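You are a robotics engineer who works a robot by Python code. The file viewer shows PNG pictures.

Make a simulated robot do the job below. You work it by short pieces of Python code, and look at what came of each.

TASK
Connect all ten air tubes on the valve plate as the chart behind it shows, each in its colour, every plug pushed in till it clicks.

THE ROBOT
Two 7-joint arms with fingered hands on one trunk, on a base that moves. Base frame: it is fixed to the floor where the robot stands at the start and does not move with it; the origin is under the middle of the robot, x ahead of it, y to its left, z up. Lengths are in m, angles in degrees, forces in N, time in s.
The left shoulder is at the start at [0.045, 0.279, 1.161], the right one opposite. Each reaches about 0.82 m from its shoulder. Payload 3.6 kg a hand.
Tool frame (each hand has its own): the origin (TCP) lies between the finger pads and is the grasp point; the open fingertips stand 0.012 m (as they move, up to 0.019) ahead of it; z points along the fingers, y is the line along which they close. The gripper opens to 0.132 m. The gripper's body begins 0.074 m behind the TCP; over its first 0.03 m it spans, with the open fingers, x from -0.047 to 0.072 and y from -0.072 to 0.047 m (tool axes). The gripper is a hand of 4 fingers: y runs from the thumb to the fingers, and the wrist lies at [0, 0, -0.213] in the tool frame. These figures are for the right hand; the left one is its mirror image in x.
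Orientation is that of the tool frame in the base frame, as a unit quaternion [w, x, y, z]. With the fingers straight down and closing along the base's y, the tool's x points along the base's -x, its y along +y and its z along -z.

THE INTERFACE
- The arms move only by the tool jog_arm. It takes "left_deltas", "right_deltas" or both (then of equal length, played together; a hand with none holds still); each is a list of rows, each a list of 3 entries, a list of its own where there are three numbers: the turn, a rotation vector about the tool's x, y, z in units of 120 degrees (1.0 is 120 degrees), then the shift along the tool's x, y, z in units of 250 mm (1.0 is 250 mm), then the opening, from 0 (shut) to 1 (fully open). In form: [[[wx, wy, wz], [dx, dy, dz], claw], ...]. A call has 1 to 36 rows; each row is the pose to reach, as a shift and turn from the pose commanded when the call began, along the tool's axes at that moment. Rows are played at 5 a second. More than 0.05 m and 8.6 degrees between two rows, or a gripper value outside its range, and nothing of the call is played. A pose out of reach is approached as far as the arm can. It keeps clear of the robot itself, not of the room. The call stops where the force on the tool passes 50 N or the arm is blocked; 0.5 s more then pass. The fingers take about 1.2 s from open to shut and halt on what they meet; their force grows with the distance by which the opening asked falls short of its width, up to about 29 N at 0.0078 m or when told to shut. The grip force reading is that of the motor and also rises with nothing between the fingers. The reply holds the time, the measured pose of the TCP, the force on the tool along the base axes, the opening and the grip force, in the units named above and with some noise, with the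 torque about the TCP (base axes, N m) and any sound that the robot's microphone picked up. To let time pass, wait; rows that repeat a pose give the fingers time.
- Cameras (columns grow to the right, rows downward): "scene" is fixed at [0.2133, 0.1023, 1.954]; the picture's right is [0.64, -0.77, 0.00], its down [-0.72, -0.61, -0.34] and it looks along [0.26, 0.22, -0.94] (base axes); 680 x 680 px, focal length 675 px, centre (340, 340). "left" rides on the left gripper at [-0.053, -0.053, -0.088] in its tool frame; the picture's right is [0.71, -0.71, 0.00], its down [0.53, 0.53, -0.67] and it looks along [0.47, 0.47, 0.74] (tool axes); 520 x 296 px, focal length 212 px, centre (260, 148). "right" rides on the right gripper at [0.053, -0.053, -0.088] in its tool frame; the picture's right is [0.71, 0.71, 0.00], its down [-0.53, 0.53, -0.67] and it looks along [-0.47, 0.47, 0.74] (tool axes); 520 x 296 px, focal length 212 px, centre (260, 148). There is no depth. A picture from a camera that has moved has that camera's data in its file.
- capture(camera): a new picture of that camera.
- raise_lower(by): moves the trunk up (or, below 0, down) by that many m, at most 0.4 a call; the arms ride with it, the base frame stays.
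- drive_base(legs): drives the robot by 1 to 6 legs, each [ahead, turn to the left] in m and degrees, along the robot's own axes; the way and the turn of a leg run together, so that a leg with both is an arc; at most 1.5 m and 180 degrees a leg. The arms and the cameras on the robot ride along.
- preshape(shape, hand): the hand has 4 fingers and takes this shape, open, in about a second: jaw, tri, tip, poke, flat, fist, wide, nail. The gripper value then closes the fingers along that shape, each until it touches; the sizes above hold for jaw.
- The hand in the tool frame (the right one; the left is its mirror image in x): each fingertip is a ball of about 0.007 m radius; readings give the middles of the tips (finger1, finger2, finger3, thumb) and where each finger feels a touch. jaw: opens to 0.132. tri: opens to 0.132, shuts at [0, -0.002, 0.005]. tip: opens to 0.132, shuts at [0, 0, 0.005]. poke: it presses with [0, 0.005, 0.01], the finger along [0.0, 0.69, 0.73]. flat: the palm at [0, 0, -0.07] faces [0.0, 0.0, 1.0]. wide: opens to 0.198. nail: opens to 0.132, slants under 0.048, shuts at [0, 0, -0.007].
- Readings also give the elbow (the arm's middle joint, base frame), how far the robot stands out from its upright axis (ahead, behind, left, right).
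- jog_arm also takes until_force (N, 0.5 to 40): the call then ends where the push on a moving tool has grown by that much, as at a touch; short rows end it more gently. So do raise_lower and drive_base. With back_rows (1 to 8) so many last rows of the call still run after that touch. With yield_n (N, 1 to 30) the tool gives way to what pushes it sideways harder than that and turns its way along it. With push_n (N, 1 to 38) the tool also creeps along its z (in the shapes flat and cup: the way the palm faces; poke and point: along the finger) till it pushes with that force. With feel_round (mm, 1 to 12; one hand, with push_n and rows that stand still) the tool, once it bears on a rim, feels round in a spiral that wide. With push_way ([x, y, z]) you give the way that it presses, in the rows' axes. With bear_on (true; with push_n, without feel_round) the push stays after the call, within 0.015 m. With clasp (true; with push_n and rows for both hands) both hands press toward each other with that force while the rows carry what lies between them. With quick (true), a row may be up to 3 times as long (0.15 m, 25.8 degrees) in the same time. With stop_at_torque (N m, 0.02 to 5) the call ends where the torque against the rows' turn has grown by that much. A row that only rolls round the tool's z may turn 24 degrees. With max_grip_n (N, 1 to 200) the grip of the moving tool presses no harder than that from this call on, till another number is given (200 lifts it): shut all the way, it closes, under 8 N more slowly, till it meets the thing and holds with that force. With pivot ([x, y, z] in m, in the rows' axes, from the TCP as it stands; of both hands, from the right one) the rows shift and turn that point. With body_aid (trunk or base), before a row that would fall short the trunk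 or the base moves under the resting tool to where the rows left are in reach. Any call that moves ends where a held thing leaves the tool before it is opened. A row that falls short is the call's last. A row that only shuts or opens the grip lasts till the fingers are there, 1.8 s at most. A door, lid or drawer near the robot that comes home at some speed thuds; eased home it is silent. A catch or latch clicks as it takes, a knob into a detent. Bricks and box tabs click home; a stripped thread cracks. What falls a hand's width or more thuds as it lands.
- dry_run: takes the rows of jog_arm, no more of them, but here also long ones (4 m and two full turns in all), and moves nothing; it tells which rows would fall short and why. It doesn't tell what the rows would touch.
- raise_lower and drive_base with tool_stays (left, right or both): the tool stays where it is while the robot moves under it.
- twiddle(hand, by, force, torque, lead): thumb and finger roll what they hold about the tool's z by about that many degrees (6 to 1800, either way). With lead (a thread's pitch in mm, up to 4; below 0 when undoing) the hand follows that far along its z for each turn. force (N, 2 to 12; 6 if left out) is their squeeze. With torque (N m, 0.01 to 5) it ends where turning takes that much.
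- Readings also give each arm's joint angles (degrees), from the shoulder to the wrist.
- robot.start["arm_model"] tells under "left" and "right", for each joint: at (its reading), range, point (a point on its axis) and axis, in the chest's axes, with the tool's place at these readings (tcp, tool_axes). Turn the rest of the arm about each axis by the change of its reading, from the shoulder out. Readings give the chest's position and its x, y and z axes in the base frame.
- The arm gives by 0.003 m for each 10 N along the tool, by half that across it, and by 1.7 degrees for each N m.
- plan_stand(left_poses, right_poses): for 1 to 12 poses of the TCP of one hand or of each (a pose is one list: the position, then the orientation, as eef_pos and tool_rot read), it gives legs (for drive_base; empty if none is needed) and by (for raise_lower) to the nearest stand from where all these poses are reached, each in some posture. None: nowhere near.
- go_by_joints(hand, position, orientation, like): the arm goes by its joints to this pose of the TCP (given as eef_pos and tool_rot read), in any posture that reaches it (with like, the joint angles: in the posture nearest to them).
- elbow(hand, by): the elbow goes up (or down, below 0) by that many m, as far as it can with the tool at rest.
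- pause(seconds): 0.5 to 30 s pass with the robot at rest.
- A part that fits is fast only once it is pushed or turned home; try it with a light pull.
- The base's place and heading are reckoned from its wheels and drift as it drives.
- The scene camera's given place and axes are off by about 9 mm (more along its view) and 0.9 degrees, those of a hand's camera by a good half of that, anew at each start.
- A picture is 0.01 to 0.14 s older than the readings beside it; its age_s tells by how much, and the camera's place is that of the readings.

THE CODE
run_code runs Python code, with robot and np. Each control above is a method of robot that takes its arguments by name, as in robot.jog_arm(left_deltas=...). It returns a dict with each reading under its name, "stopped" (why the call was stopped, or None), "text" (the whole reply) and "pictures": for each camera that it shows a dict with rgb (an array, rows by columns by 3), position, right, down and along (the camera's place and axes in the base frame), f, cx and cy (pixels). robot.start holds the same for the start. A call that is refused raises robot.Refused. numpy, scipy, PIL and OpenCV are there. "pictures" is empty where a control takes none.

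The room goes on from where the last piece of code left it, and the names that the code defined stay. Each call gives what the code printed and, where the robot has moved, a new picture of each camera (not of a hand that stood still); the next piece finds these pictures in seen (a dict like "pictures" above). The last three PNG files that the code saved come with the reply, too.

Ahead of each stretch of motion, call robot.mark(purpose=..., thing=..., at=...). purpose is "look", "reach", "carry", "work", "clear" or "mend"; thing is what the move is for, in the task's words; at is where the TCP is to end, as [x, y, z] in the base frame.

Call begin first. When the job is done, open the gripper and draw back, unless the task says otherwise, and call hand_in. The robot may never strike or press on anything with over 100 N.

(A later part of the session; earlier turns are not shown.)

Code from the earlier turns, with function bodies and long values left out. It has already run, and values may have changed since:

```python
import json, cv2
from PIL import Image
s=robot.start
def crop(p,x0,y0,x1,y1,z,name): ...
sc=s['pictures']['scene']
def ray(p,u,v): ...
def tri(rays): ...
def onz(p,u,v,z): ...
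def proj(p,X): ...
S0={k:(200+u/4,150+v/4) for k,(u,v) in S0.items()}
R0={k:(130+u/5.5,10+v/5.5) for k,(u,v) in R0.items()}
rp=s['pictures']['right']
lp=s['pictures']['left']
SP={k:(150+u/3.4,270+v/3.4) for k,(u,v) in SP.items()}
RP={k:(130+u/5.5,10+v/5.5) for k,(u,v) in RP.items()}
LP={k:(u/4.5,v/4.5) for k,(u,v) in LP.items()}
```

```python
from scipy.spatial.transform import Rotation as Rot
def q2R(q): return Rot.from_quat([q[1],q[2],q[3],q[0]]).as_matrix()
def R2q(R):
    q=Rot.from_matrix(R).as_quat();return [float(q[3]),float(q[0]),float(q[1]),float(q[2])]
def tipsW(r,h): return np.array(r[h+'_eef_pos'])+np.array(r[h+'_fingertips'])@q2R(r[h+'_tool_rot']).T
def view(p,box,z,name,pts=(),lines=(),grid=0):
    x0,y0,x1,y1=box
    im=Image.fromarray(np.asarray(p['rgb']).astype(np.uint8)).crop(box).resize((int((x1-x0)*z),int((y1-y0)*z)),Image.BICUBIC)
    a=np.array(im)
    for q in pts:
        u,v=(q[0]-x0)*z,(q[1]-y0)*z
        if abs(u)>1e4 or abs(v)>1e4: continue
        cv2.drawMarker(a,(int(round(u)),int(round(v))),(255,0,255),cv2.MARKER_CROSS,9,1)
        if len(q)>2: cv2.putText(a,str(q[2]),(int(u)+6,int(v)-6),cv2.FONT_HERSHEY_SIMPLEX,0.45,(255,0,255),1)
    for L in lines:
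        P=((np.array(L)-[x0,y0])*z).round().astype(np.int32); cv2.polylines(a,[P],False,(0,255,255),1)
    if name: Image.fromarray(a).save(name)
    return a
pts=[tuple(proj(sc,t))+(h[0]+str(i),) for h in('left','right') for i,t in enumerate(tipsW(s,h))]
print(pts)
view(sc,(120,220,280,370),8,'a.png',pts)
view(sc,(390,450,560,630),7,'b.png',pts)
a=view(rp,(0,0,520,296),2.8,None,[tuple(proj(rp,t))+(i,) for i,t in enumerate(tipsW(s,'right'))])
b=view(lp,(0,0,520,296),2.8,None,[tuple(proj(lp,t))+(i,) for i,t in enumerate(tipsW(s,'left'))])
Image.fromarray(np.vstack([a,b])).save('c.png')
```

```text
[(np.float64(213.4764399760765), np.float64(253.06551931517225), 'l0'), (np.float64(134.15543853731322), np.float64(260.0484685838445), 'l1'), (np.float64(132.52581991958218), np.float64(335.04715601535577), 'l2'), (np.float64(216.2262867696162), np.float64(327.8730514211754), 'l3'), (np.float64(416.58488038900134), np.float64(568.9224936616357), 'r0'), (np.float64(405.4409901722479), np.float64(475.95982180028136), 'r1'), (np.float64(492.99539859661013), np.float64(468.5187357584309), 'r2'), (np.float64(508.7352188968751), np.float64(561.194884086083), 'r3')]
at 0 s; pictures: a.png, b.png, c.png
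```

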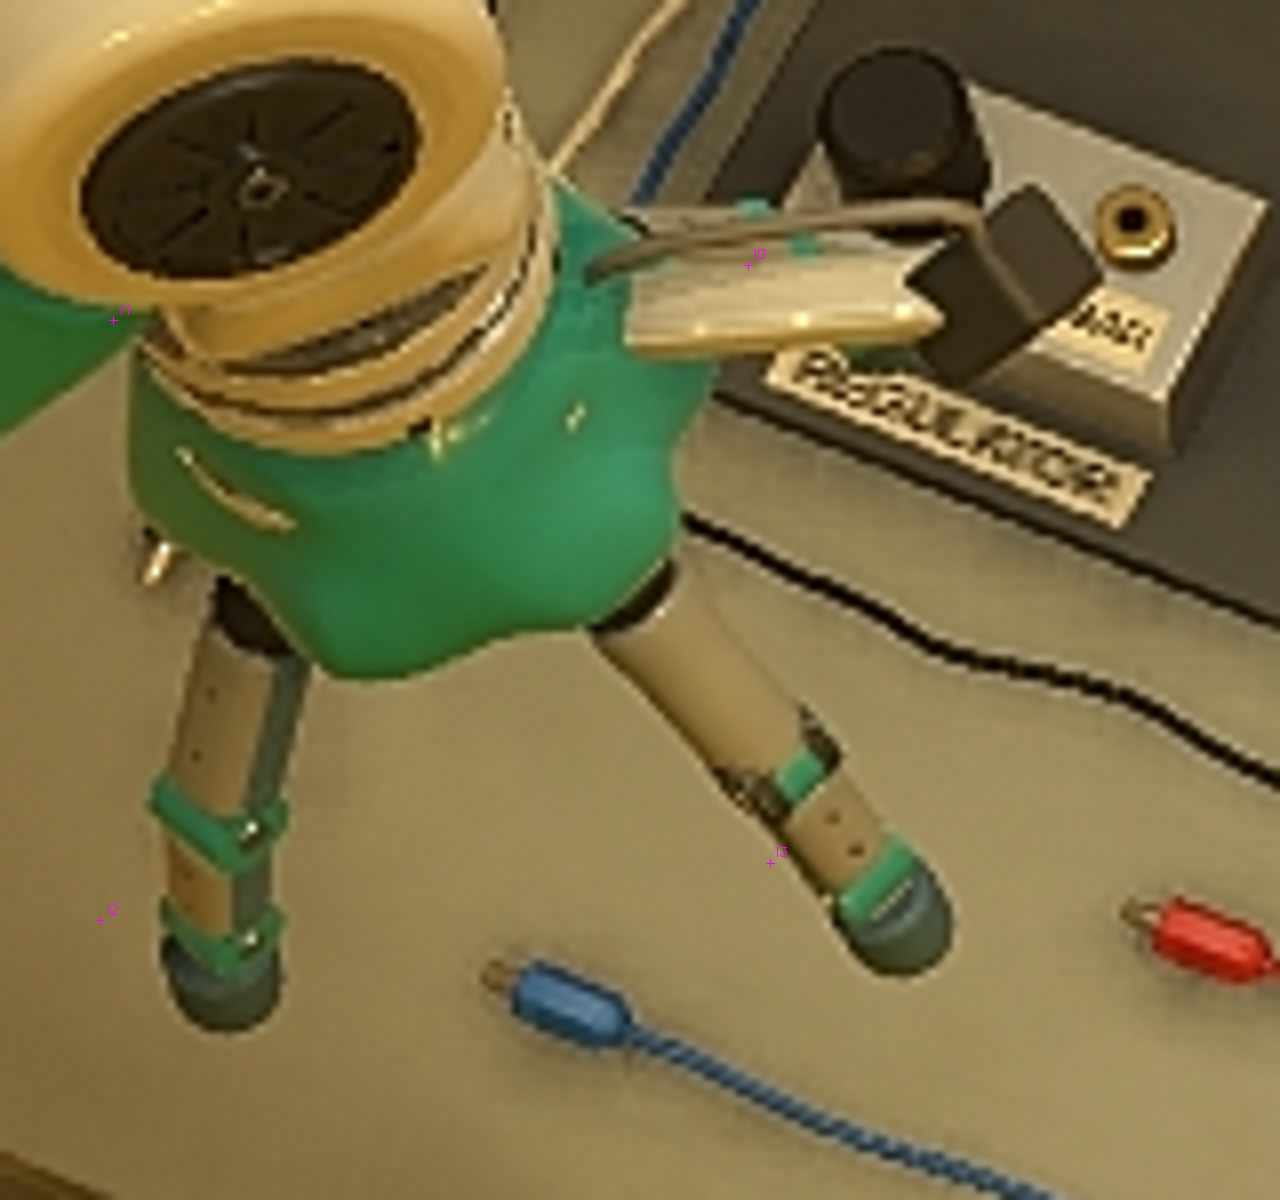

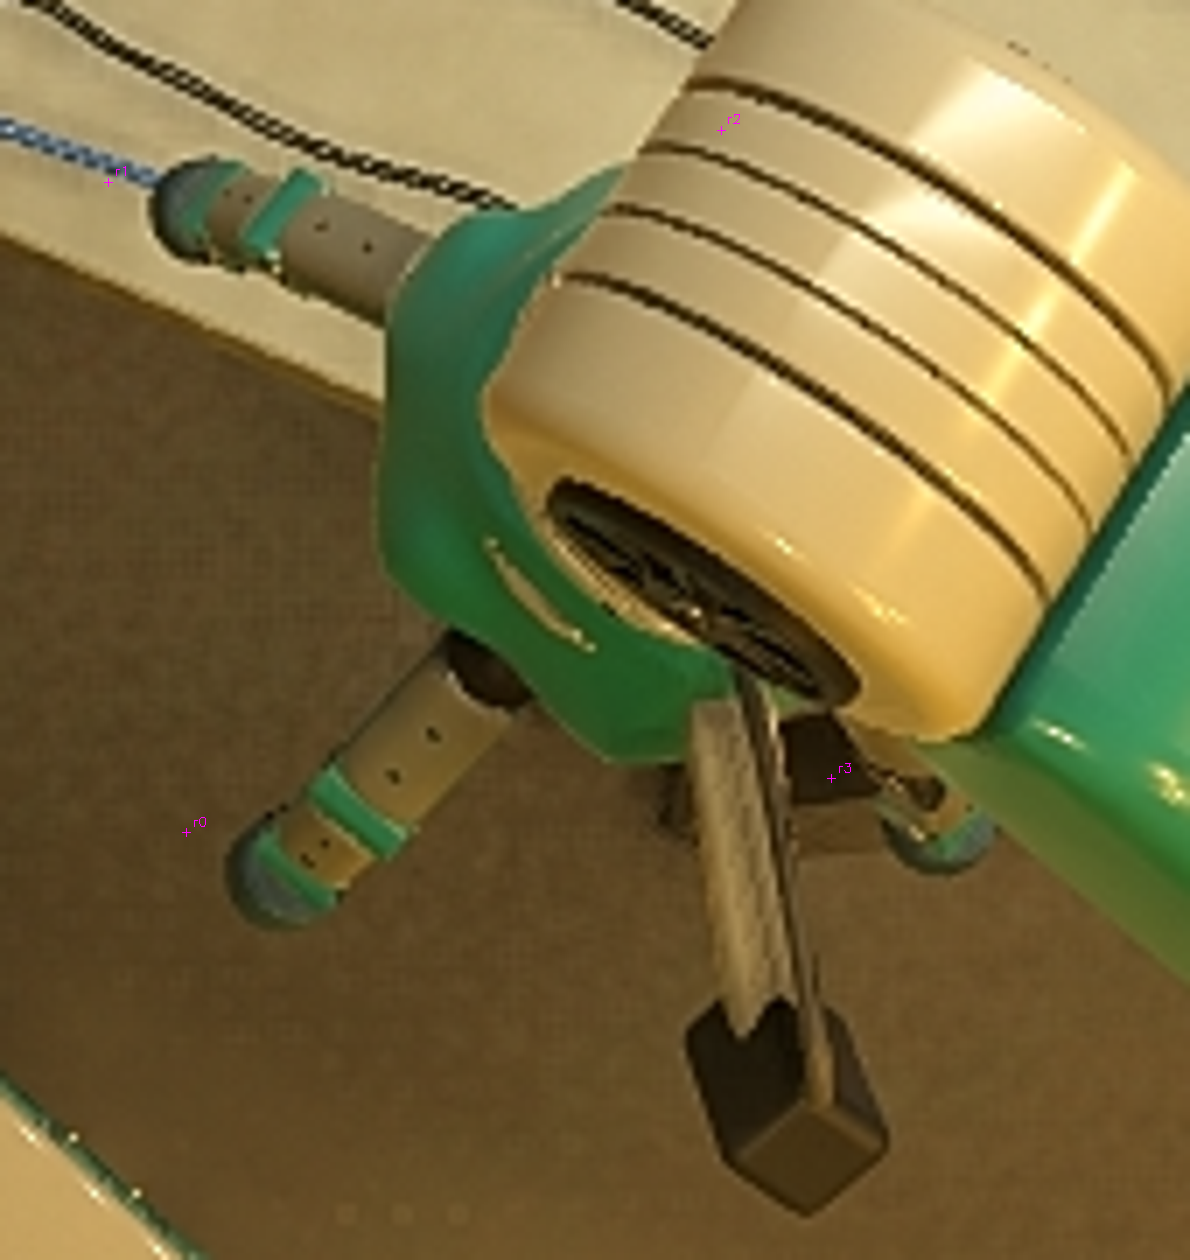

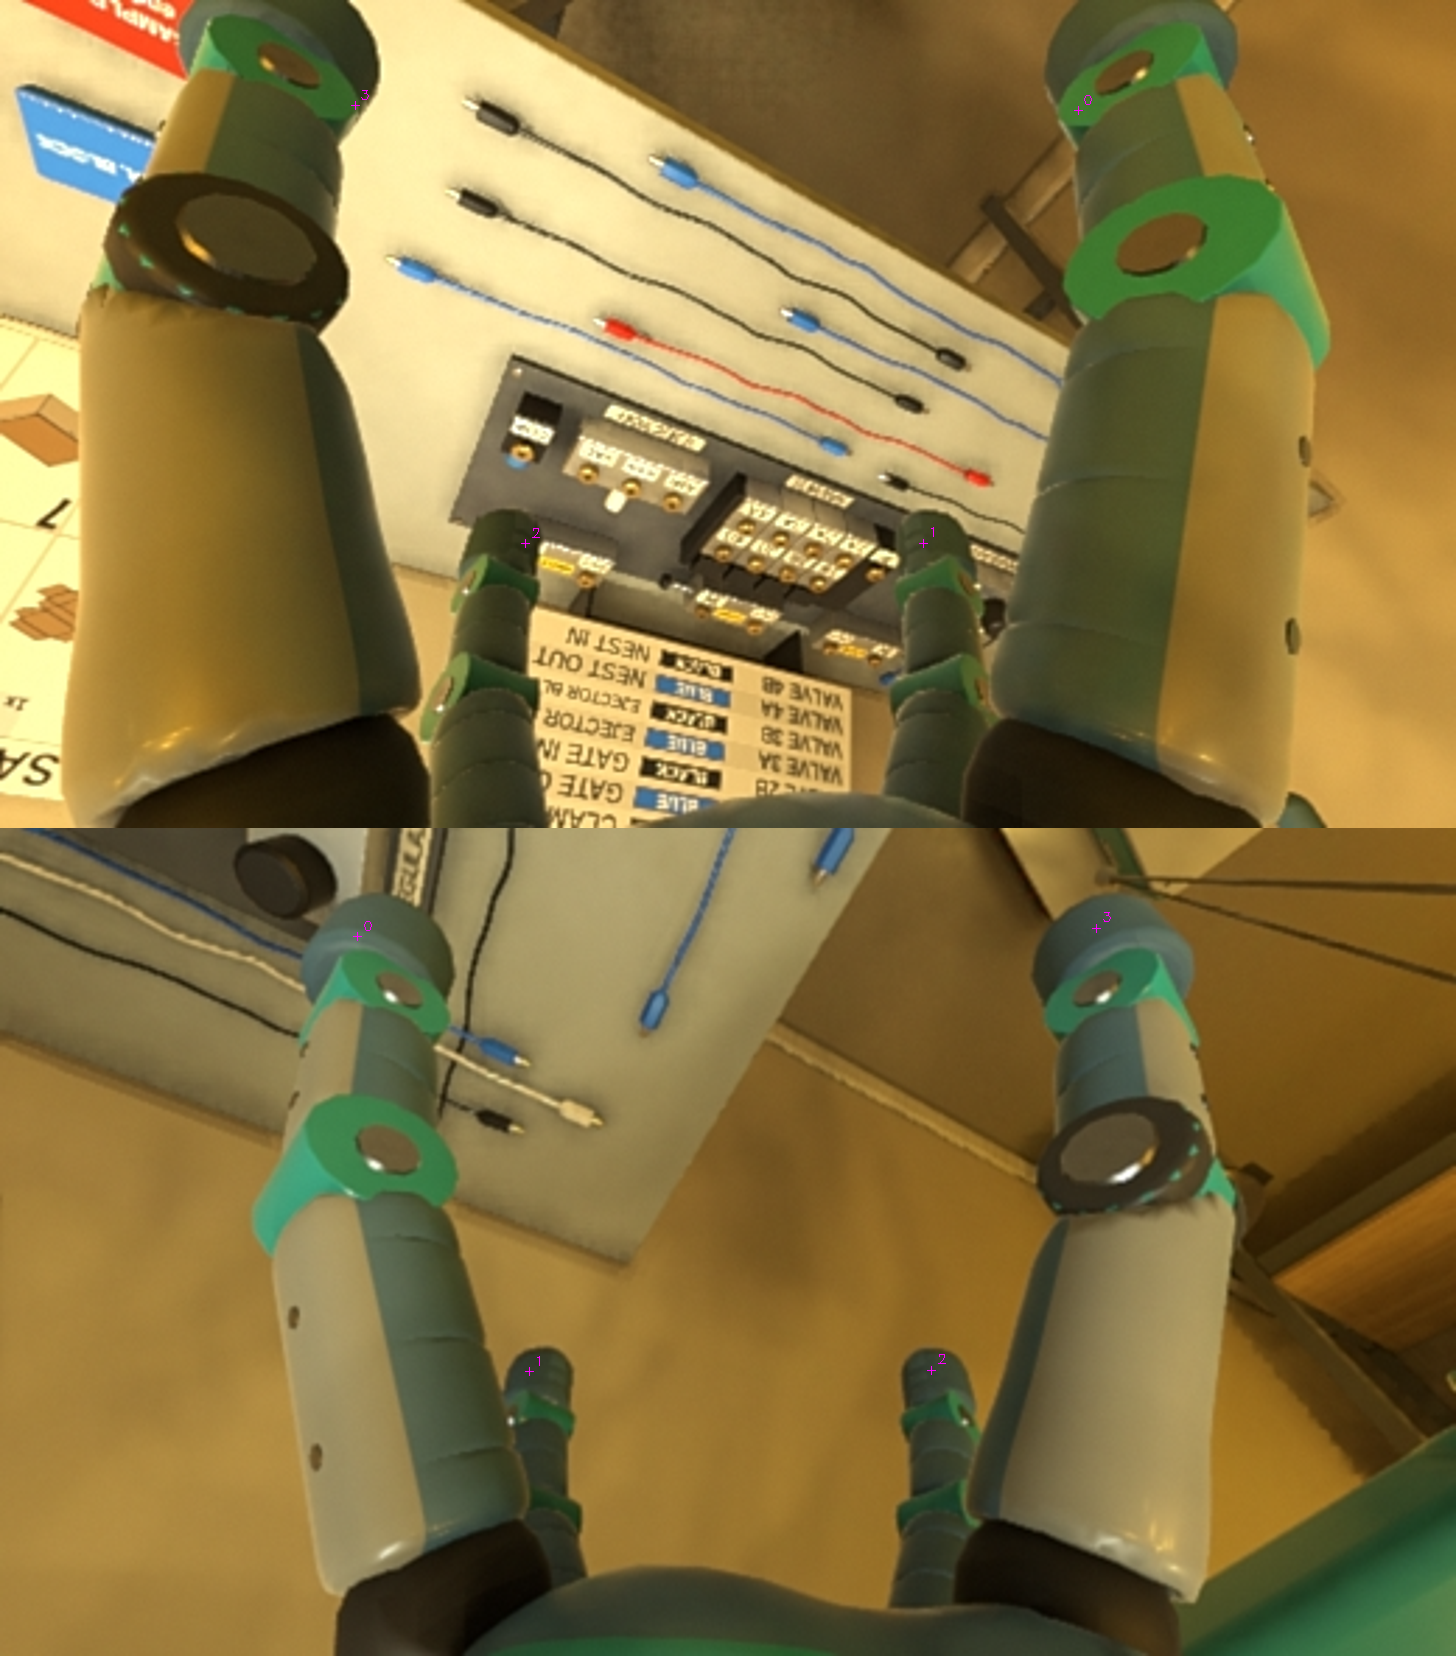

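```python
from scipy.optimize import least_squares
CAL={'scene':np.zeros(6),'left':np.zeros(6),'right':np.zeros(6)}
def camRP(p): 
    M=np.stack([p['right'],p['down'],p['along']],1).astype(float);U,_,Vt=np.linalg.svd(M);return U@Vt,np.array(p['position'],float)
def fix(p,c,cal=None):
    cal=CAL[c] if cal is None else cal
    R,o=camRP(p);R2=R@Rot.from_rotvec(cal[3:6]).as_matrix();q=dict(p)
    q.update(position=o+R@cal[:3],right=R2[:,0],down=R2[:,1],along=R2[:,2]);return q
known=[]
tl=tipsW(s,'left');tr=tipsW(s,'right')
for X,uv in [(tl[2],(147.75,341.9)),(tl[3],(232.1,335)),(tr[0],(430.1,574.7)),(tr[1],(419,480.3)),(tr[3],(524,567.1))]: known.append(('scene',sc,X,uv,1.5))
for X,uv,sg in [(tr[2],(503,540),2),(tr[1],(937,540),2),(tr[3],(283,10),8),(tr[0],(1140,10),8)]: known.append(('right',rp,X,np.array(uv)/2.8,sg))
for X,uv,sg in [(tl[0],(380,108),5),(tl[3],(1110,104),5),(tl[1],(541,544),2),(tl[2],(936,544),2)]: known.append(('left',lp,X,np.array(uv)/2.8,sg))
obs=[('scene',sc,k,v,.4) for k,v in {**S0,**SP}.items()]+[('right',rp,k,v,.5) for k,v in {**R0,**RP}.items()]+[('left',lp,k,v,.5) for k,v in LP.items()]
obs+=[('scene',sc,'knob',(120+895/8,220+112/8),.7),('left',lp,'knob',(432/4.5,88/4.5),1.)]
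obs+=[('scene',sc,'cornerFL',(40+72/4.5,80+1145/4.5),1.),('left',lp,'cornerFL',(1012/4.5,700/4.5),1.)]
obs+=[('scene',sc,k,(40+u/4.5,80+v/4.5),.5) for k,(u,v) in dict(bk4F=(880,205),whF=(906,326),bl4F=(1014,231)).items()]
names=sorted({o[2] for o in obs})
def grp(k):
    if k in('A1','A2','A3','A4','B1','B2','B3','B4','P'):return 'valve'
    if k in('GI','GO','CO','CI','NO','NI'):return 'cyl'
    if k in('AIR','BLOW','VAC'):return 'ej'
    if k in('REG','CUP'):return 'valve~'
    if k=='knob':return None
    if k=='cornerFL':return 'plug~'
    return 'plug'
G=['valve','cyl','ej','plug']
def unpack(x):
    return {c:x[6*i:6*i+6] for i,c in enumerate(CAL)},dict(zip(G,x[18:22])),{k:x[22+3*i:25+3*i] for i,k in enumerate(names)}
def res(x):
    cal,H,P=unpack(x);r=[]
    F={'scene':fix(sc,'scene',cal['scene']),'left':fix(lp,'left',cal['left']),'right':fix(rp,'right',cal['right'])}
    for c,p,X,uv,sg in known:r+=list((proj(F[c],X)-uv)/sg)
    for c,p,k,uv,sg in obs:r+=list((proj(F[c],P[k])-uv)/sg)
    for k in names:
        g=grp(k)
        if g=='valve~':r.append((P[k][2]-H['valve'])/.01)
        elif g=='plug~':r.append((P[k][2]-H['plug']+.006)/.002)
        elif g:r.append((P[k][2]-H[g])/.0003)
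    for c in cal:
        m=1 if c=='scene' else .6
        r+=list(cal[c]/(m*np.array([.009,.009,.018,.016,.016,.016])))
    return np.array(r)
x0=np.zeros(22+3*len(names));x0[18:22]=[.92,.92,.92,.89]
for i,k in enumerate(names):
    o=[o for o in obs if o[2]==k][0];x0[22+3*i:25+3*i]=onz(o[1],*o[3],.9)
sol=least_squares(res,x0,x_scale=.01);cal,H,P0=unpack(sol.x);print(sol.cost,len(sol.fun));print(cal,H)
CAL.update({c:v.copy() for c,v in cal.items()})
d=P0['REG']-P0['CUP'];d2=P0['GI']-P0['NI'];print(np.degrees(np.arctan2(-d[0],d[1])),np.degrees(np.arctan2(-d2[0],d2[1])))
phi=np.arctan2(-d2[0],d2[1]);RT=Rot.from_euler('z',phi).as_matrix()
for k in names:print(k,P0[k],RT.T@P0[k])
print(sol.fun[:26])
```

```text
11.55278656951094 226
{'scene': array([ 0.0029,  0.0008, -0.0041,  0.0095, -0.0242,  0.0008]), 'left': array([-0.0011,  0.0011, -0.0018,  0.0126, -0.0097, -0.0042]), 'right': array([-0.0001,  0.0044,  0.0124,  0.0065,  0.0075, -0.0002])} {'valve': np.float64(0.899562745937282), 'cyl': np.float64(0.8964281281597386), 'ej': np.float64(0.9002289166641362), 'plug': np.float64(0.8634895777664885)}
16.0959123202465 16.24872026446894
A1 [0.5807 0.4502 0.8996] [0.6834 0.2697 0.8996]
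A2 [0.5914 0.4134 0.8996] [0.6835 0.2314 0.8996]
A3 [0.6024 0.3768 0.8996] [0.6837 0.1932 0.8996]
A4 [0.6129 0.3403 0.8996] [0.6836 0.1552 0.8996]
AIR [0.6347 0.2652 0.9002] [0.6836 0.077  0.9002]
B1 [0.6246 0.4638 0.8996] [0.7295 0.2705 0.8996]
B2 [0.6358 0.4267 0.8996] [0.7298 0.2318 0.8996]
B3 [0.6465 0.3899 0.8996] [0.7298 0.1934 0.8996]
B4 [0.6572 0.3532 0.8995] [0.7297 0.1552 0.8995]
BLOW [0.6457 0.2262 0.9002] [0.6832 0.0364 0.9002]
CI [0.7551 0.4175 0.8964] [0.8418 0.1895 0.8964]
CO [0.7365 0.4838 0.8965] [0.8424 0.2584 0.8965]
CUP [0.6723 0.1323 0.903 ] [ 0.6825 -0.0611  0.903 ]
GI [0.6871 0.6534 0.8964] [0.8425 0.435  0.8964]
GO [0.7059 0.5872 0.8964] [0.842  0.3662 0.8964]
NI [0.8137 0.2192 0.8964] [ 0.8425 -0.0172  0.8964]
NO [0.7948 0.2854 0.8964] [0.8429 0.0516 0.8964]
P [0.5705 0.4886 0.8996] [0.6844 0.3095 0.8996]
REG [0.5397 0.5919 0.8996] [0.6838 0.4172 0.8996]
VAC [0.6574 0.188  0.9002] [ 0.6837 -0.0035  0.9002]
bk1L [0.4271 0.35   0.8635] [0.508  0.2165 0.8635]
bk1R [ 0.5317 -0.0022  0.8635] [ 0.5098 -0.1509  0.8635]
bk2L [0.3761 0.3328 0.8635] [0.4542 0.2143 0.8635]
bk2R [ 0.4762 -0.0205  0.8635] [ 0.4514 -0.1529  0.8635]
bk3R [0.4916 0.4267 0.8635] [0.5913 0.2721 0.8635]
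bk4F [0.717  0.8326 0.8635] [0.9213 0.5987 0.8635]
bk4N [0.3654 0.7244 0.8635] [0.5535 0.5932 0.8635]
bl1L [0.5054 0.3446 0.8635] [0.5816 0.1894 0.8635]
bl1R [ 0.6078 -0.0085  0.8635] [ 0.5812 -0.1782  0.8635]
bl2L [0.3325 0.573  0.8635] [0.4795 0.4571 0.8635]
bl2R [0.4375 0.2202 0.8635] [0.4817 0.089  0.8635]
bl3L [0.3196 0.4307 0.8635] [0.4273 0.3241 0.8635]
bl3R [0.4229 0.0779 0.8635] [ 0.4278 -0.0436  0.8635]
bl4F [0.7444 0.7779 0.8635] [0.9323 0.5385 0.8635]
bl4N [0.3911 0.6726 0.8635] [0.5637 0.5363 0.8635]
cornerFL [0.1944 0.7739 0.8574] [0.4032 0.6886 0.8574]
knob [0.5152 0.6326 0.9366] [0.6716 0.4632 0.9366]
redL [0.433  0.4764 0.8635] [0.549  0.3362 0.8635]
redR [0.5438 0.1264 0.8635] [ 0.5574 -0.0308  0.8635]
whF [0.6784 0.7804 0.8635] [0.8697 0.5594 0.8635]
whN [0.3237 0.6742 0.8635] [0.4995 0.5567 0.8635]
[ 0.8463 -0.5657 -0.4837 -0.7534  0.3372  0.0102  0.26    0.826  -0.4155  0.3517 -0.0718  0.0074 -0.2384 -0.1999  0.1588  0.3991 -0.4266  0.8842  0.2843
  0.6087 -0.4596  0.2654 -0.0172  0.0026  0.6491  0.2111]
at 0 s; pictures: none, as the robot has not moved
```

```python
def grab(c,n=1):
    ps=[robot.capture(camera=c)['pictures'][c] for i in range(n)]
    p=dict(ps[0]);p['rgb']=np.mean([np.asarray(q['rgb'],float) for q in ps],0)
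    for k in('position','right','down','along'):p[k]=np.mean([q[k] for q in ps],0)
    return p
def T(a,l,z): return RT@np.array([a,l,z])
def projN(p,X):
    r=X-p['position'];z=r@p['along']
    return np.stack([p['cx']+p['f']*(r@p['right'])/z,p['cy']+p['f']*(r@p['down'])/z],-1),z
def top(p,a0,a1,l0,l1,z,res=.0005,name=None,step=.05,pts=()):
    A=np.arange(a1,a0,-res);L=np.arange(l1,l0,-res);AA,LL=np.meshgrid(A,L,indexing='ij')
    X=np.stack([AA,LL,np.full_like(AA,z)],-1)@RT.T;uv,d=projN(p,X);uv[d<=0]=-99
    im=cv2.remap(np.asarray(p['rgb'],np.float32),(uv[...,0]-.5).astype(np.float32),(uv[...,1]-.5).astype(np.float32),cv2.INTER_CUBIC).clip(0,255).astype(np.uint8)
    if step:
        for a in np.arange(np.ceil(a0/step)*step,a1,step):
            y=int(round((a1-a)/res));cv2.line(im,(0,y),(12,y),(0,255,255),1);cv2.putText(im,'%.3f'%a,(14,y+4),0,.4,(0,255,255),1)
            for l in np.arange(np.ceil(l0/step)*step,l1,step):cv2.circle(im,(int(round((l1-l)/res)),y),1,(0,255,255),-1)
        for l in np.arange(np.ceil(l0/step)*step,l1,step):
            x=int(round((l1-l)/res));cv2.line(im,(x,0),(x,10),(0,255,255),1);cv2.putText(im,'%.3f'%l,(x-18,22),0,.4,(0,255,255),1)
    for q in pts: cv2.drawMarker(im,(int(round((l1-q[1])/res)),int(round((a1-q[0])/res))),(255,0,255),cv2.MARKER_CROSS,9,1)
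    if name:Image.fromarray(im).save(name)
    return im
sc0=grab('scene',6);r0=grab('right',6);l0=grab('left',6)
top(fix(sc0,'scene'),.3,1.1,-.35,.78,.8635,.0007,'a.png')
a=top(fix(r0,'right'),.41,.47,-.08,.0,.8635,.0001,step=.01)
b=top(fix(l0,'left'),.45,.51,.42,.50,.8635,.0001,step=.01)
c=top(fix(sc0,'scene'),.55,.61,-.22,-.14,.8635,.0001,step=.01)
d=top(fix(l0,'left'),.40,.46,.285,.365,.8635,.0001,step=.01)
Image.fromarray(np.vstack([np.hstack([a[:600,:800],b[:600,:800]]),np.hstack([c[:600,:800],d[:600,:800]])])).save('b.png')
top(fix(sc0,'scene'),.0,.5,-.45,.78,.3,.001,'c.png')
```

```text
at 0 s; pictures: a.png, b.png, c.png
```

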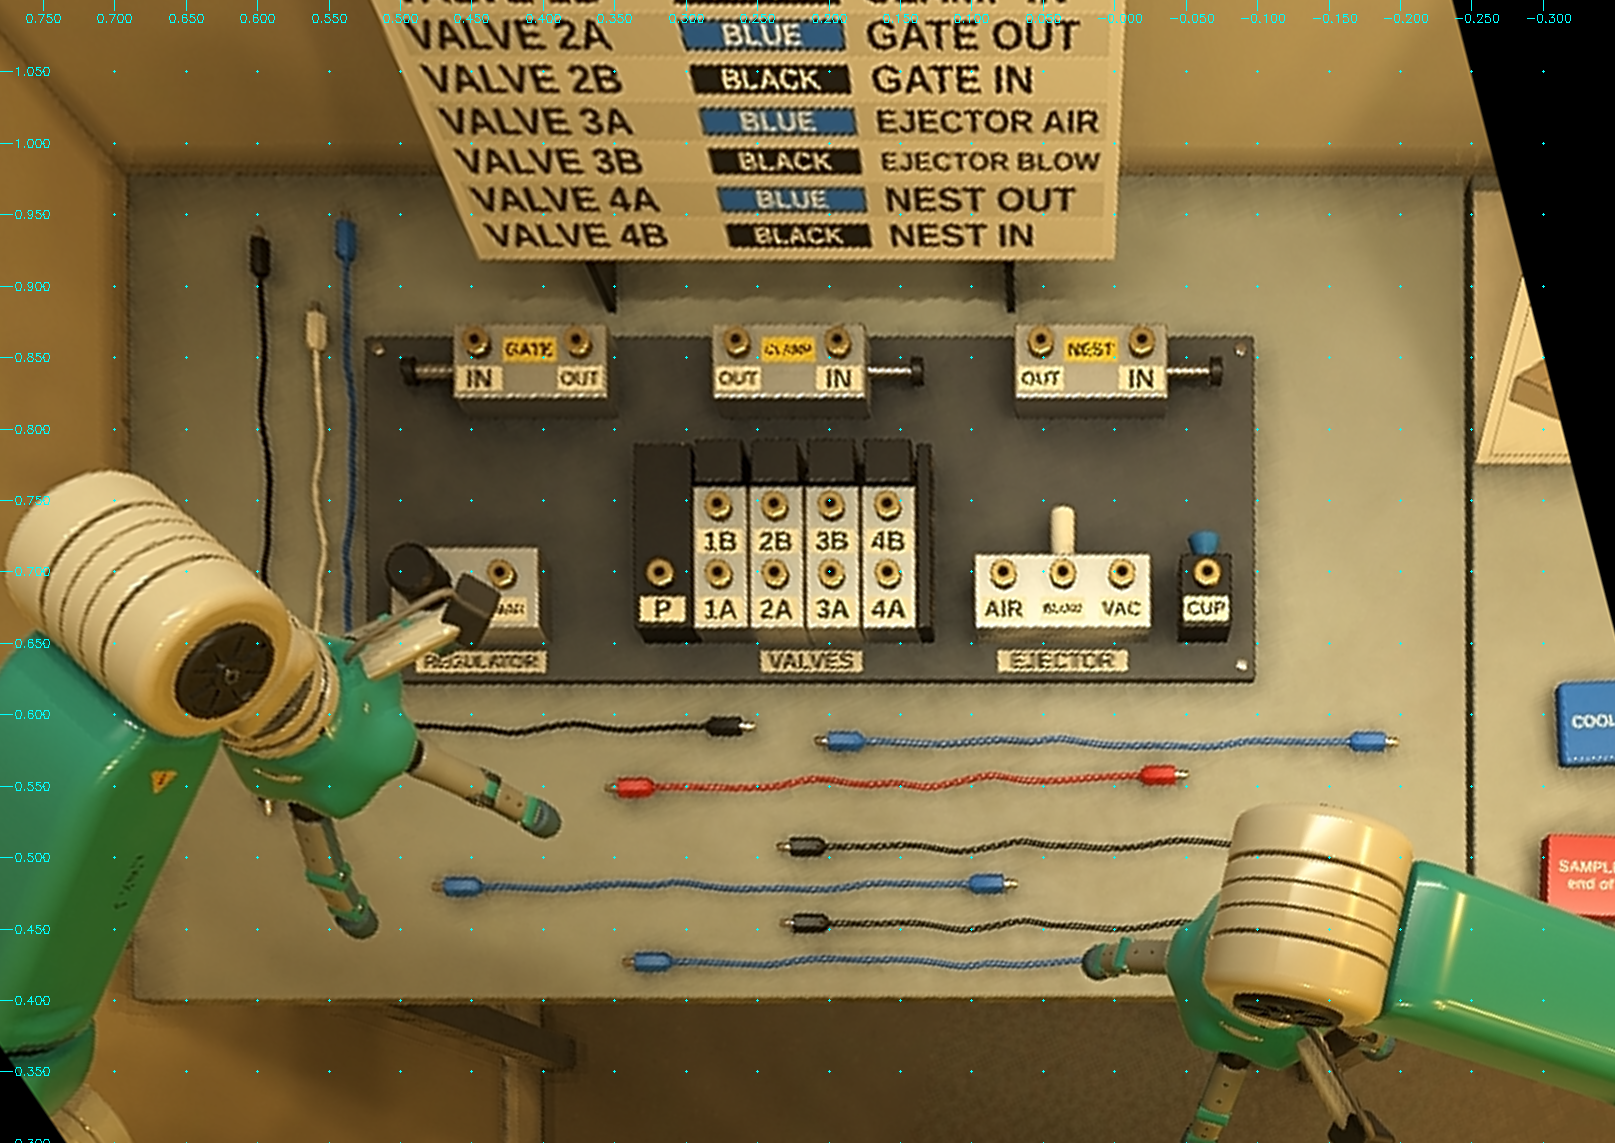

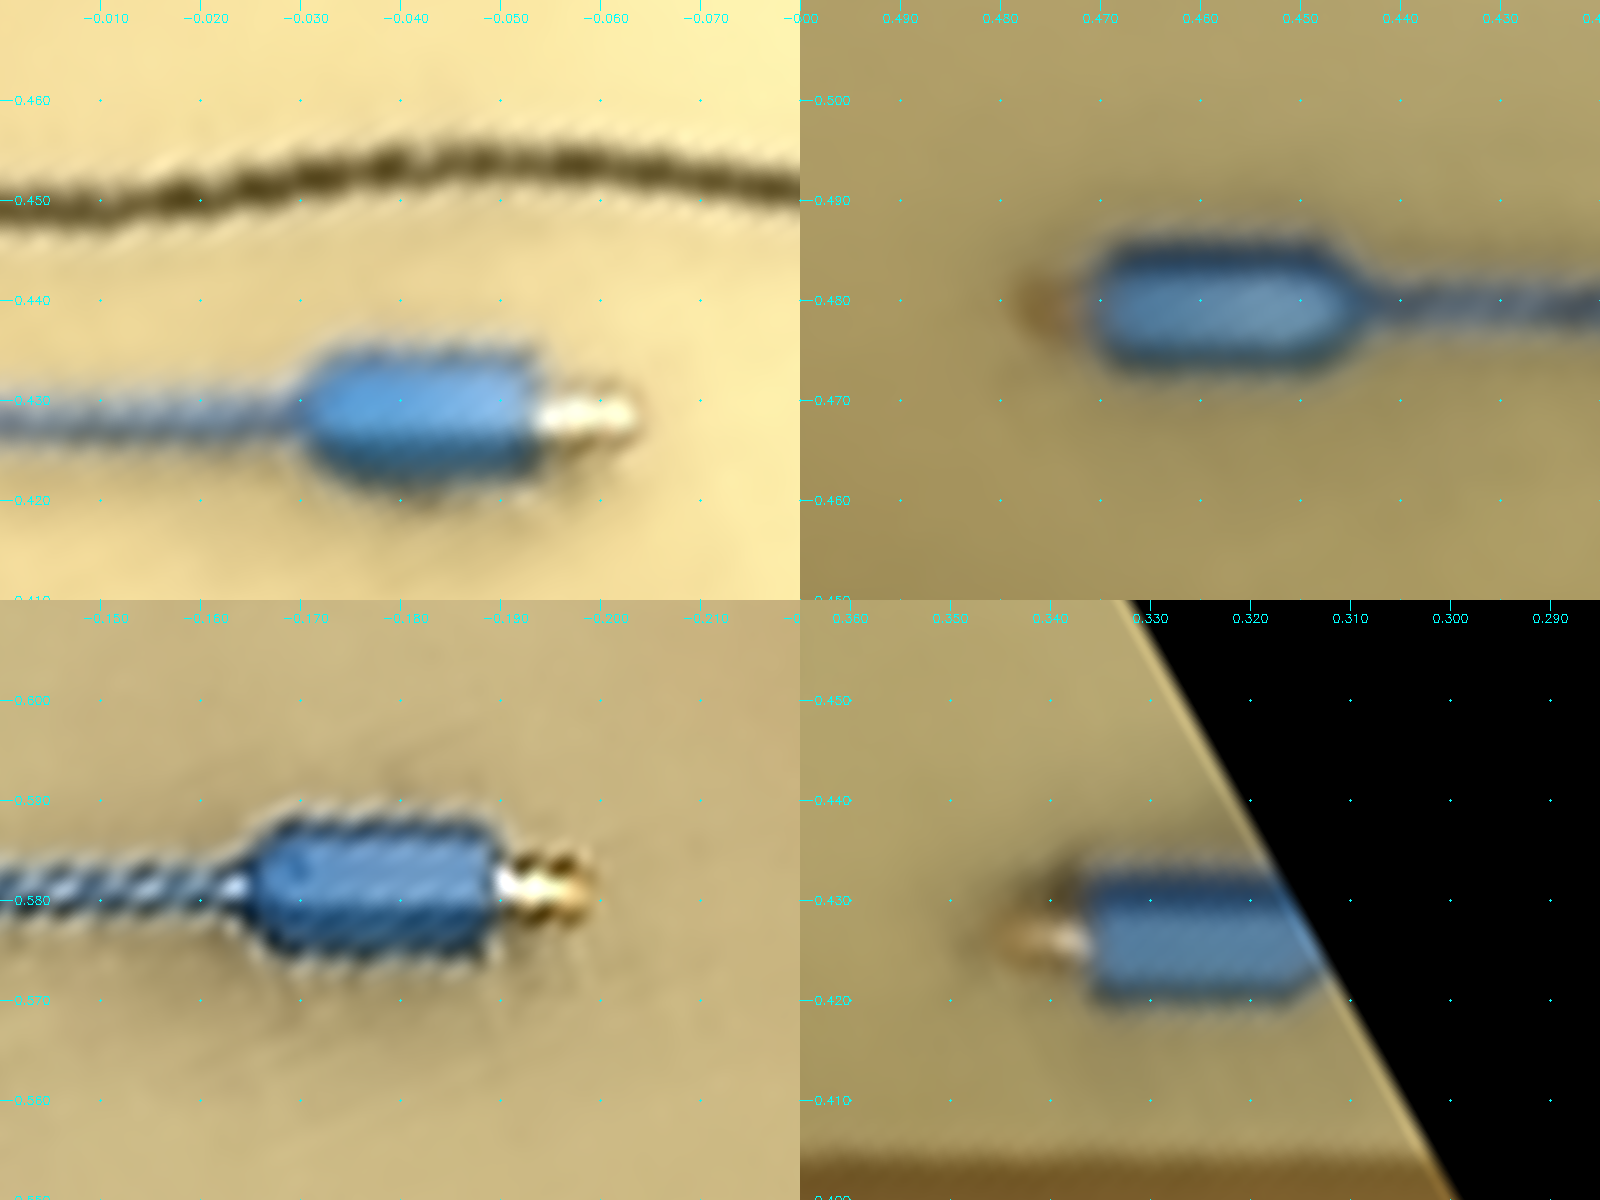

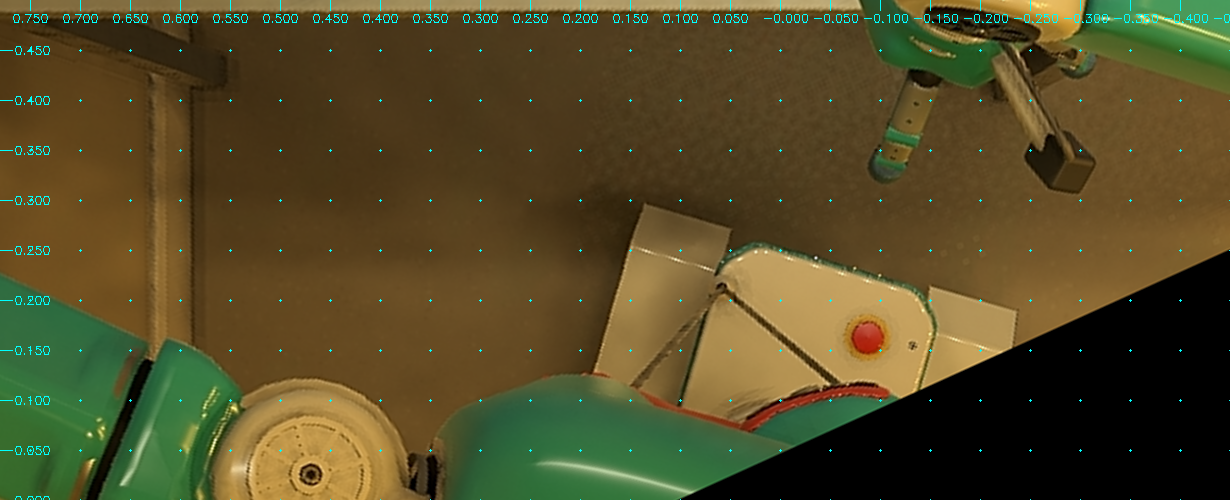

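```python
AM=s['arm_model'];ZW=np.array([0,0,1.])
def rod(k,t):
    K=np.array([[0,-k[2],k[1]],[k[2],0,-k[0]],[-k[1],k[0],0]]);return np.eye(3)+np.sin(t)*K+(1-np.cos(t))*K@K
ARM={}
for h in AM:
    m=AM[h];ax=np.array(m['axis']);ax/=np.linalg.norm(ax,axis=1)[:,None]
    U,_,Vt=np.linalg.svd(np.array(m['tool_axes']).T)
    ARM[h]=dict(q0=np.radians(m['at']),rng=np.radians(m['range']),pt=np.array(m['point']),ax=ax,tcp=np.array(m['tcp']),R=U@Vt)
def fk(h,q):
    m=ARM[h];R=np.eye(3);t=np.zeros(3);P=[];A=[]
    for i in range(7):
        P.append(R@m['pt'][i]+t);A.append(R@m['ax'][i])
        Ri=rod(m['ax'][i],q[i]-m['q0'][i]);t=t+R@(m['pt'][i]-Ri@m['pt'][i]);R=R@Ri
    return R@m['tcp']+t,R@m['R'],np.array(P),np.array(A)
def rv(R):
    v=np.array([R[2,1]-R[1,2],R[0,2]-R[2,0],R[1,0]-R[0,1]])/2;sn=np.linalg.norm(v);c=(np.trace(R)-1)/2
    if sn<1e-6: return v if c>0 else Rot.from_matrix(R).as_rotvec()
    return v/sn*np.arctan2(sn,c)
def ik(h,p,R,q,it=60,centre=.3):
    m=ARM[h];lo,hi=m['rng'].T;mid=(lo+hi)/2;hw=(hi-lo)/2;q=q.copy()
    for k in range(it):
        x,Rr,P,A=fk(h,q);e=np.r_[p-x,.2*rv(R@Rr.T)]
        J=np.vstack([np.cross(A,x-P).T,.2*A.T]);Ji=J.T@np.linalg.inv(J@J.T+1e-4*np.eye(6))
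        g=-((q-mid)/hw)**5*centre*(k<it-8)
        dq=Ji@e+(np.eye(7)-Ji@J)@g;n=np.abs(dq).max()
        q=np.clip(q+dq*min(1,.35/max(n,1e-9)),lo,hi)
        if n<1e-4 and np.linalg.norm(e)<1e-4:break
    x,Rr,P,A=fk(h,q);return q,np.linalg.norm(np.r_[p-x,.2*rv(R@Rr.T)]),np.degrees(np.minimum(q-lo,hi-q)).min(),P
# grip frames: u (up at the pick) in tool axes
r2=np.sqrt(.5)
UV={('right','side'):np.array([-r2,-r2,0]),('right','top'):np.array([r2,-r2,0]),('right','side2'):np.array([r2,r2,0]),
    ('left','side'):np.array([r2,-r2,0]),('left','top'):np.array([-r2,-r2,0]),('left','side2'):np.array([-r2,r2,0])}
def toolR(h,g,z,u):
    ut=UV[h,g];Mt=np.stack([ut,np.cross(ZW,ut),ZW],1);return np.stack([u,np.cross(z,u),z],1)@Mt.T
def hd(deg): return np.array([np.cos(np.radians(deg)),np.sin(np.radians(deg)),0])
def pickR(h,g,p,th=60):
    t=np.radians(th);return toolR(h,g,np.sin(t)*p-np.cos(t)*ZW,np.cos(t)*p+np.sin(t)*ZW)
def insR(h,g,hv,th=60):
    t=np.radians(th);return toolR(h,g,-np.sin(t)*ZW-np.cos(t)*hv,-np.cos(t)*ZW+np.sin(t)*hv)
C0=np.array(s['chest position']);CA=np.array(s['chest axes']).T
print(fk('right',ARM['right']['q0'])[:2])
for h in ARM:
    P=ARM[h]['pt'];print(h,np.linalg.norm(P[3]-P[1]),np.linalg.norm(P[5]-P[3]))
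rng=np.random.default_rng(0)
SEED={'left':[np.radians(x) for x in([30,20,0,80,0,30,0],[30,20,0,80,-90,60,90],[30,20,0,80,90,-60,-90],[60,60,-40,90,-60,80,-60],[30,20,0,80,-90,-60,90],[30,20,0,80,90,60,0])]}
SEED['right']=SEED['left']
def best(h,p,R,st):
    a0,l0,hdg,dz=st;Rb=Rot.from_euler('z',hdg,degrees=True).as_matrix();Rc=Rb@CA;c=np.array([a0,l0,dz])+Rb@C0
    out=[]
    for q in SEED[h]:
        q,e,mg,P=ik(h,Rc.T@(p-c),Rc.T@R,q,35)
        if e<.002: out.append((mg,np.degrees(q).round(),(Rc@P[3]+c).round(2)))
    return max(out,key=lambda o:o[0]) if out else None
import time;t0=time.time()
tests=[('pickL',(.55,.34,.875),lambda h,g:pickR(h,g,hd(90))),('pickL',(.43,.32,.875),lambda h,g:pickR(h,g,hd(90))),('pickL',(.48,.46,.875),lambda h,g:pickR(h,g,hd(90))),('pickL',(.45,.2,.875),lambda h,g:pickR(h,g,hd(90))),
('pickR',(.55,-.1,.875),lambda h,g:pickR(h,g,hd(-100))),('pickR',(.48,.0,.875),lambda h,g:pickR(h,g,hd(-120))),('pickR',(.59,.27,.875),lambda h,g:pickR(h,g,hd(-90))),('pickF',(.92,.6,.875),lambda h,g:pickR(h,g,hd(0))),
('ins',(.83,.435,.91),lambda h,g:insR(h,g,hd(180))),('ins',(.83,-.02,.91),lambda h,g:insR(h,g,hd(180))),('ins',(.68,.2,.91),lambda h,g:insR(h,g,hd(180))),('ins',(.68,-.06,.91),lambda h,g:insR(h,g,hd(180)))]
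st=(.17,.12,0,.1)
for n,p,f in tests:
    for h in('left','right'):
        print(n,p,h,best(h,np.array(p),f(h,'side'),st))
print(time.time()-t0)
```

```text
(array([0.3428, 0.0476, 0.0341]), array([[-0.9996,  0.    ,  0.0294],
       [ 0.    ,  1.    ,  0.    ],
       [-0.0294,  0.    , -0.9996]]))
left 0.3133693507667909 0.2894408920660659
right 0.3133818916274519 0.2894952849356963
pickL (0.55, 0.34, 0.875) left (np.float64(15.812017609300407), array([  87.,    8., -124.,   79.,  -89.,   99., -136.]), array([0.52, 0.34, 1.2 ]))
pickL (0.55, 0.34, 0.875) right (np.float64(25.645686570316467), array([ 57.,   3., -79.,  65., -85.,  20.,   1.]), array([ 0.46, -0.1 ,  1.07]))
pickL (0.43, 0.32, 0.875) left (np.float64(18.69084906781013), array([  88.,    2., -125.,   97.,  -81.,   96., -113.]), array([0.51, 0.3 , 1.2 ]))
pickL (0.43, 0.32, 0.875) right (np.float64(32.01699087861294), array([  52.,    9.,  -89.,   92.,   29.,  -21., -113.]), array([ 0.45, -0.14,  1.05]))
pickL (0.48, 0.46, 0.875) left (np.float64(17.661702377341065), array([  84.,   26., -129.,  106., -100.,   96., -121.]), array([0.52, 0.44, 1.22]))
pickL (0.48, 0.46, 0.875) right (np.float64(1.9808599135562908), array([ 62., -21., -86.,  43., -83.,  14.,   4.]), array([0.41, 0.02, 1.09]))
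pickL (0.45, 0.2, 0.875) left (np.float64(8.394017711833047), array([  87.,  -15., -119.,   68.,  -76.,  106., -126.]), array([0.46, 0.23, 1.18]))
pickL (0.45, 0.2, 0.875) right (np.float64(37.544423209144334), array([  17.,   19.,  -54.,  106., -123.,   48.,    6.]), array([ 0.3 , -0.23,  0.96]))
pickR (0.55, -0.1, 0.875) left (np.float64(21.617006398673468), array([ 56.,  -1., -72.,  55., -70.,  35., -25.]), array([0.45, 0.32, 1.07]))
pickR (0.55, -0.1, 0.875) right (np.float64(13.478814257060044), array([  85.,    9., -122.,   72.,  -84.,  102., -136.]), array([ 0.52, -0.1 ,  1.19]))
pickR (0.48, 0.0, 0.875) left (np.float64(36.68090777791069), array([ 50.,  14., -71.,  75., -69.,  51., -34.]), array([0.45, 0.41, 1.05]))
pickR (0.48, 0.0, 0.875) right (np.float64(7.876625405709132), array([  82.,   -3., -117.,   57.,  -66.,  107., -122.]), array([ 0.49, -0.05,  1.17]))
pickR (0.59, 0.27, 0.875) left (np.float64(56.08339886080645), array([ 27.,  45., -43.,  88., -69.,  55., -36.]), array([0.35, 0.6 , 1.05]))
pickR (0.59, 0.27, 0.875) right None
pickF (0.92, 0.6, 0.875) left None
pickF (0.92, 0.6, 0.875) right None
ins (0.83, 0.435, 0.91) left (np.float64(50.81531685529912), array([  69.,   47.,  -83.,   66., -113.,   45.,  -90.]), array([0.48, 0.55, 1.2 ]))
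ins (0.83, 0.435, 0.91) right None
ins (0.83, -0.02, 0.91) left None
ins (0.83, -0.02, 0.91) right (np.float64(48.88407771548242), array([  79.,   26.,  -93.,   58., -115.,   49.,  -72.]), array([ 0.52, -0.2 ,  1.21]))
ins (0.68, 0.2, 0.91) left (np.float64(32.096486647224644), array([  83.,   30.,  -99.,   97., -132.,   65.,  -35.]), array([0.52, 0.45, 1.23]))
ins (0.68, 0.2, 0.91) right (np.float64(24.47331164069128), array([  91.,    1., -101.,   67., -118.,   62.,  -37.]), array([ 0.51, -0.05,  1.23]))
ins (0.68, -0.06, 0.91) left None
ins (0.68, -0.06, 0.91) right (np.float64(26.00870029872725), array([  71.,   47.,  -89.,  106., -138.,   65.,  -46.]), array([ 0.48, -0.31,  1.21]))
1.8473222255706787
at 0 s; pictures: none, as the robot has not moved
```

```python
def ikpref(h,p,R,c,Rc,qref,it=80):
    # IK nearest to a posture
    m=ARM[h];lo,hi=m['rng'].T;q=np.radians(qref).astype(float);q0=q.copy();p=Rc.T@(p-c);R=Rc.T@R;W=np.array([.3,2,2,.2,.3,.3,.1])
    for k in range(it):
        x,Rr,P,A=fk(h,q);e=np.r_[p-x,.2*rv(R@Rr.T)]
        J=np.vstack([np.cross(A,x-P).T,.2*A.T]);Ji=J.T@np.linalg.inv(J@J.T+1e-5*np.eye(6))
        dq=Ji@e+(np.eye(7)-Ji@J)@(-.2*W*(q-q0))*(k<it-10);q=np.clip(q+dq*min(1,.3/max(np.abs(dq).max(),1e-9)),lo,hi)
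    x,Rr,P,A=fk(h,q);return np.degrees(q),np.linalg.norm(np.r_[p-x,.2*rv(R@Rr.T)]),P@Rc.T+c
ST=np.array([.20,.10,0]);DZ=.12
cS=ST+C0+[0,0,DZ]
goal={'right':(np.array([.62,-.21,1.07]),pickR('right','side',hd(50),55)),'left':(np.array([.55,.0,1.03]),pickR('left','side',hd(-90),55))}
LIKE={}
for h,(p,R) in goal.items():
    q,e,P=ikpref(h,p,R,cS,CA,[30,20,-30,90,-70,50,-30]);LIKE[h]=q;print(h,q.round(),e,'elbow',P[3],'wrist',P[5])
    q0=np.array(s[h+'_joint angles'])
    for t in np.linspace(0,1,6):
        x,Rr,P,A=fk(h,np.radians(q0+(q-q0)*t));f=lambda v:RT.T@(CA@v+C0+[0,0,DZ])
        print('   ',f(x),f(P[3]),f(P[5]))
def arcs(legs,x=(0,0,-np.degrees(phi))):
    x=np.array(x,float);out=[]
    for d,t in legs:
        for i in range(20):
            a=np.radians(x[2]+t/40);x=x+[d/20*np.cos(a),d/20*np.sin(a),t/20];out.append(x)
    return np.array(out)
f=lambda v:[[v[0],v[1]],[v[2],0],[v[0],np.degrees(phi)-v[1]]]
o=least_squares(lambda v:np.r_[arcs(f(v))[-1,:2]-ST[:2],(v[0]-.04)*.1],[.04,50,.15],x_scale=[.01,5,.01]);LEGS=f(o.x);print(LEGS,arcs(LEGS)[-1])
for nm,v in [('Lwrist',(.35,.075)),('Lelbow',(.2,.33)),('Lsh',(.045,.36)),('Rtcp',(.42,-.31))]:
    A=arcs(LEGS);t=np.radians(A[:,2]);print(nm,(A[:,1]+v[0]*np.sin(t)+v[1]*np.cos(t)).max(),(A[:,0]+v[0]*np.cos(t)-v[1]*np.sin(t)).max())
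```

```text
right [   2.   46.   12.  124. -100.   72.   19.] 4.023955166335434e-16 elbow [ 0.261  -0.4101  1.0564] wrist [ 0.5079 -0.3436  1.1921]
    [ 0.3497 -0.052   1.2919] [ 0.2681 -0.2986  1.3771] [ 0.3496 -0.0519  1.5048]
    [ 0.5267 -0.0688  1.3211] [ 0.2664 -0.3711  1.2787] [ 0.389  -0.1705  1.4476]
    [ 0.5888 -0.2263  1.4114] [ 0.221  -0.4315  1.1818] [ 0.39   -0.2901  1.3695]
    [ 0.4913 -0.3317  1.4308] [ 0.1378 -0.4748  1.1041] [ 0.3463 -0.3946  1.2881]
    [ 0.403  -0.3252  1.299 ] [ 0.0301 -0.4993  1.0598] [ 0.2665 -0.4705  1.2244]
    [ 0.3165 -0.4151  1.07  ] [-0.0842 -0.5068  1.0564] [ 0.1715 -0.5121  1.1921]
left [  36.   12.  -43.  110. -122.   69.   24.] 2.43883836633611e-16 elbow [0.4312 0.4067 1.0269] wrist [0.55   0.1744 1.1521]
    [0.4627 0.3711 1.2967] [0.2548 0.5221 1.3766] [0.4628 0.371  1.5096]
    [0.5173 0.2794 1.1972] [0.3289 0.487  1.3169] [0.5187 0.2893 1.4098]
    [0.5228 0.1669 1.099 ] [0.3736 0.4365 1.2392] [0.5285 0.2021 1.3089]
    [0.4803 0.0418 1.0253] [0.3837 0.3741 1.1559] [0.4966 0.1164 1.224 ]
    [ 0.4014 -0.0835  0.9977] [0.3598 0.3038 1.0809] [0.4342 0.0384 1.1691]
    [ 0.3081 -0.1939  1.03  ] [0.3078 0.2298 1.0269] [ 0.3568 -0.0265  1.1521]
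[[np.float64(0.04), np.float64(49.9533965588933)], [np.float64(0.14901459927245672), 0], [np.float64(0.04), np.float64(-33.70467629442436)]] [0.2 0.1 0. ]
Lwrist 0.3451822987234503 0.5499999999988872
Lelbow 0.4774201947192622 0.3999999999988872
Lsh 0.4623233667451252 0.24499999999888716
Rtcp 0.06374126022578736 0.6847200254410947
at 0 s; pictures: none, as the robot has not moved
```

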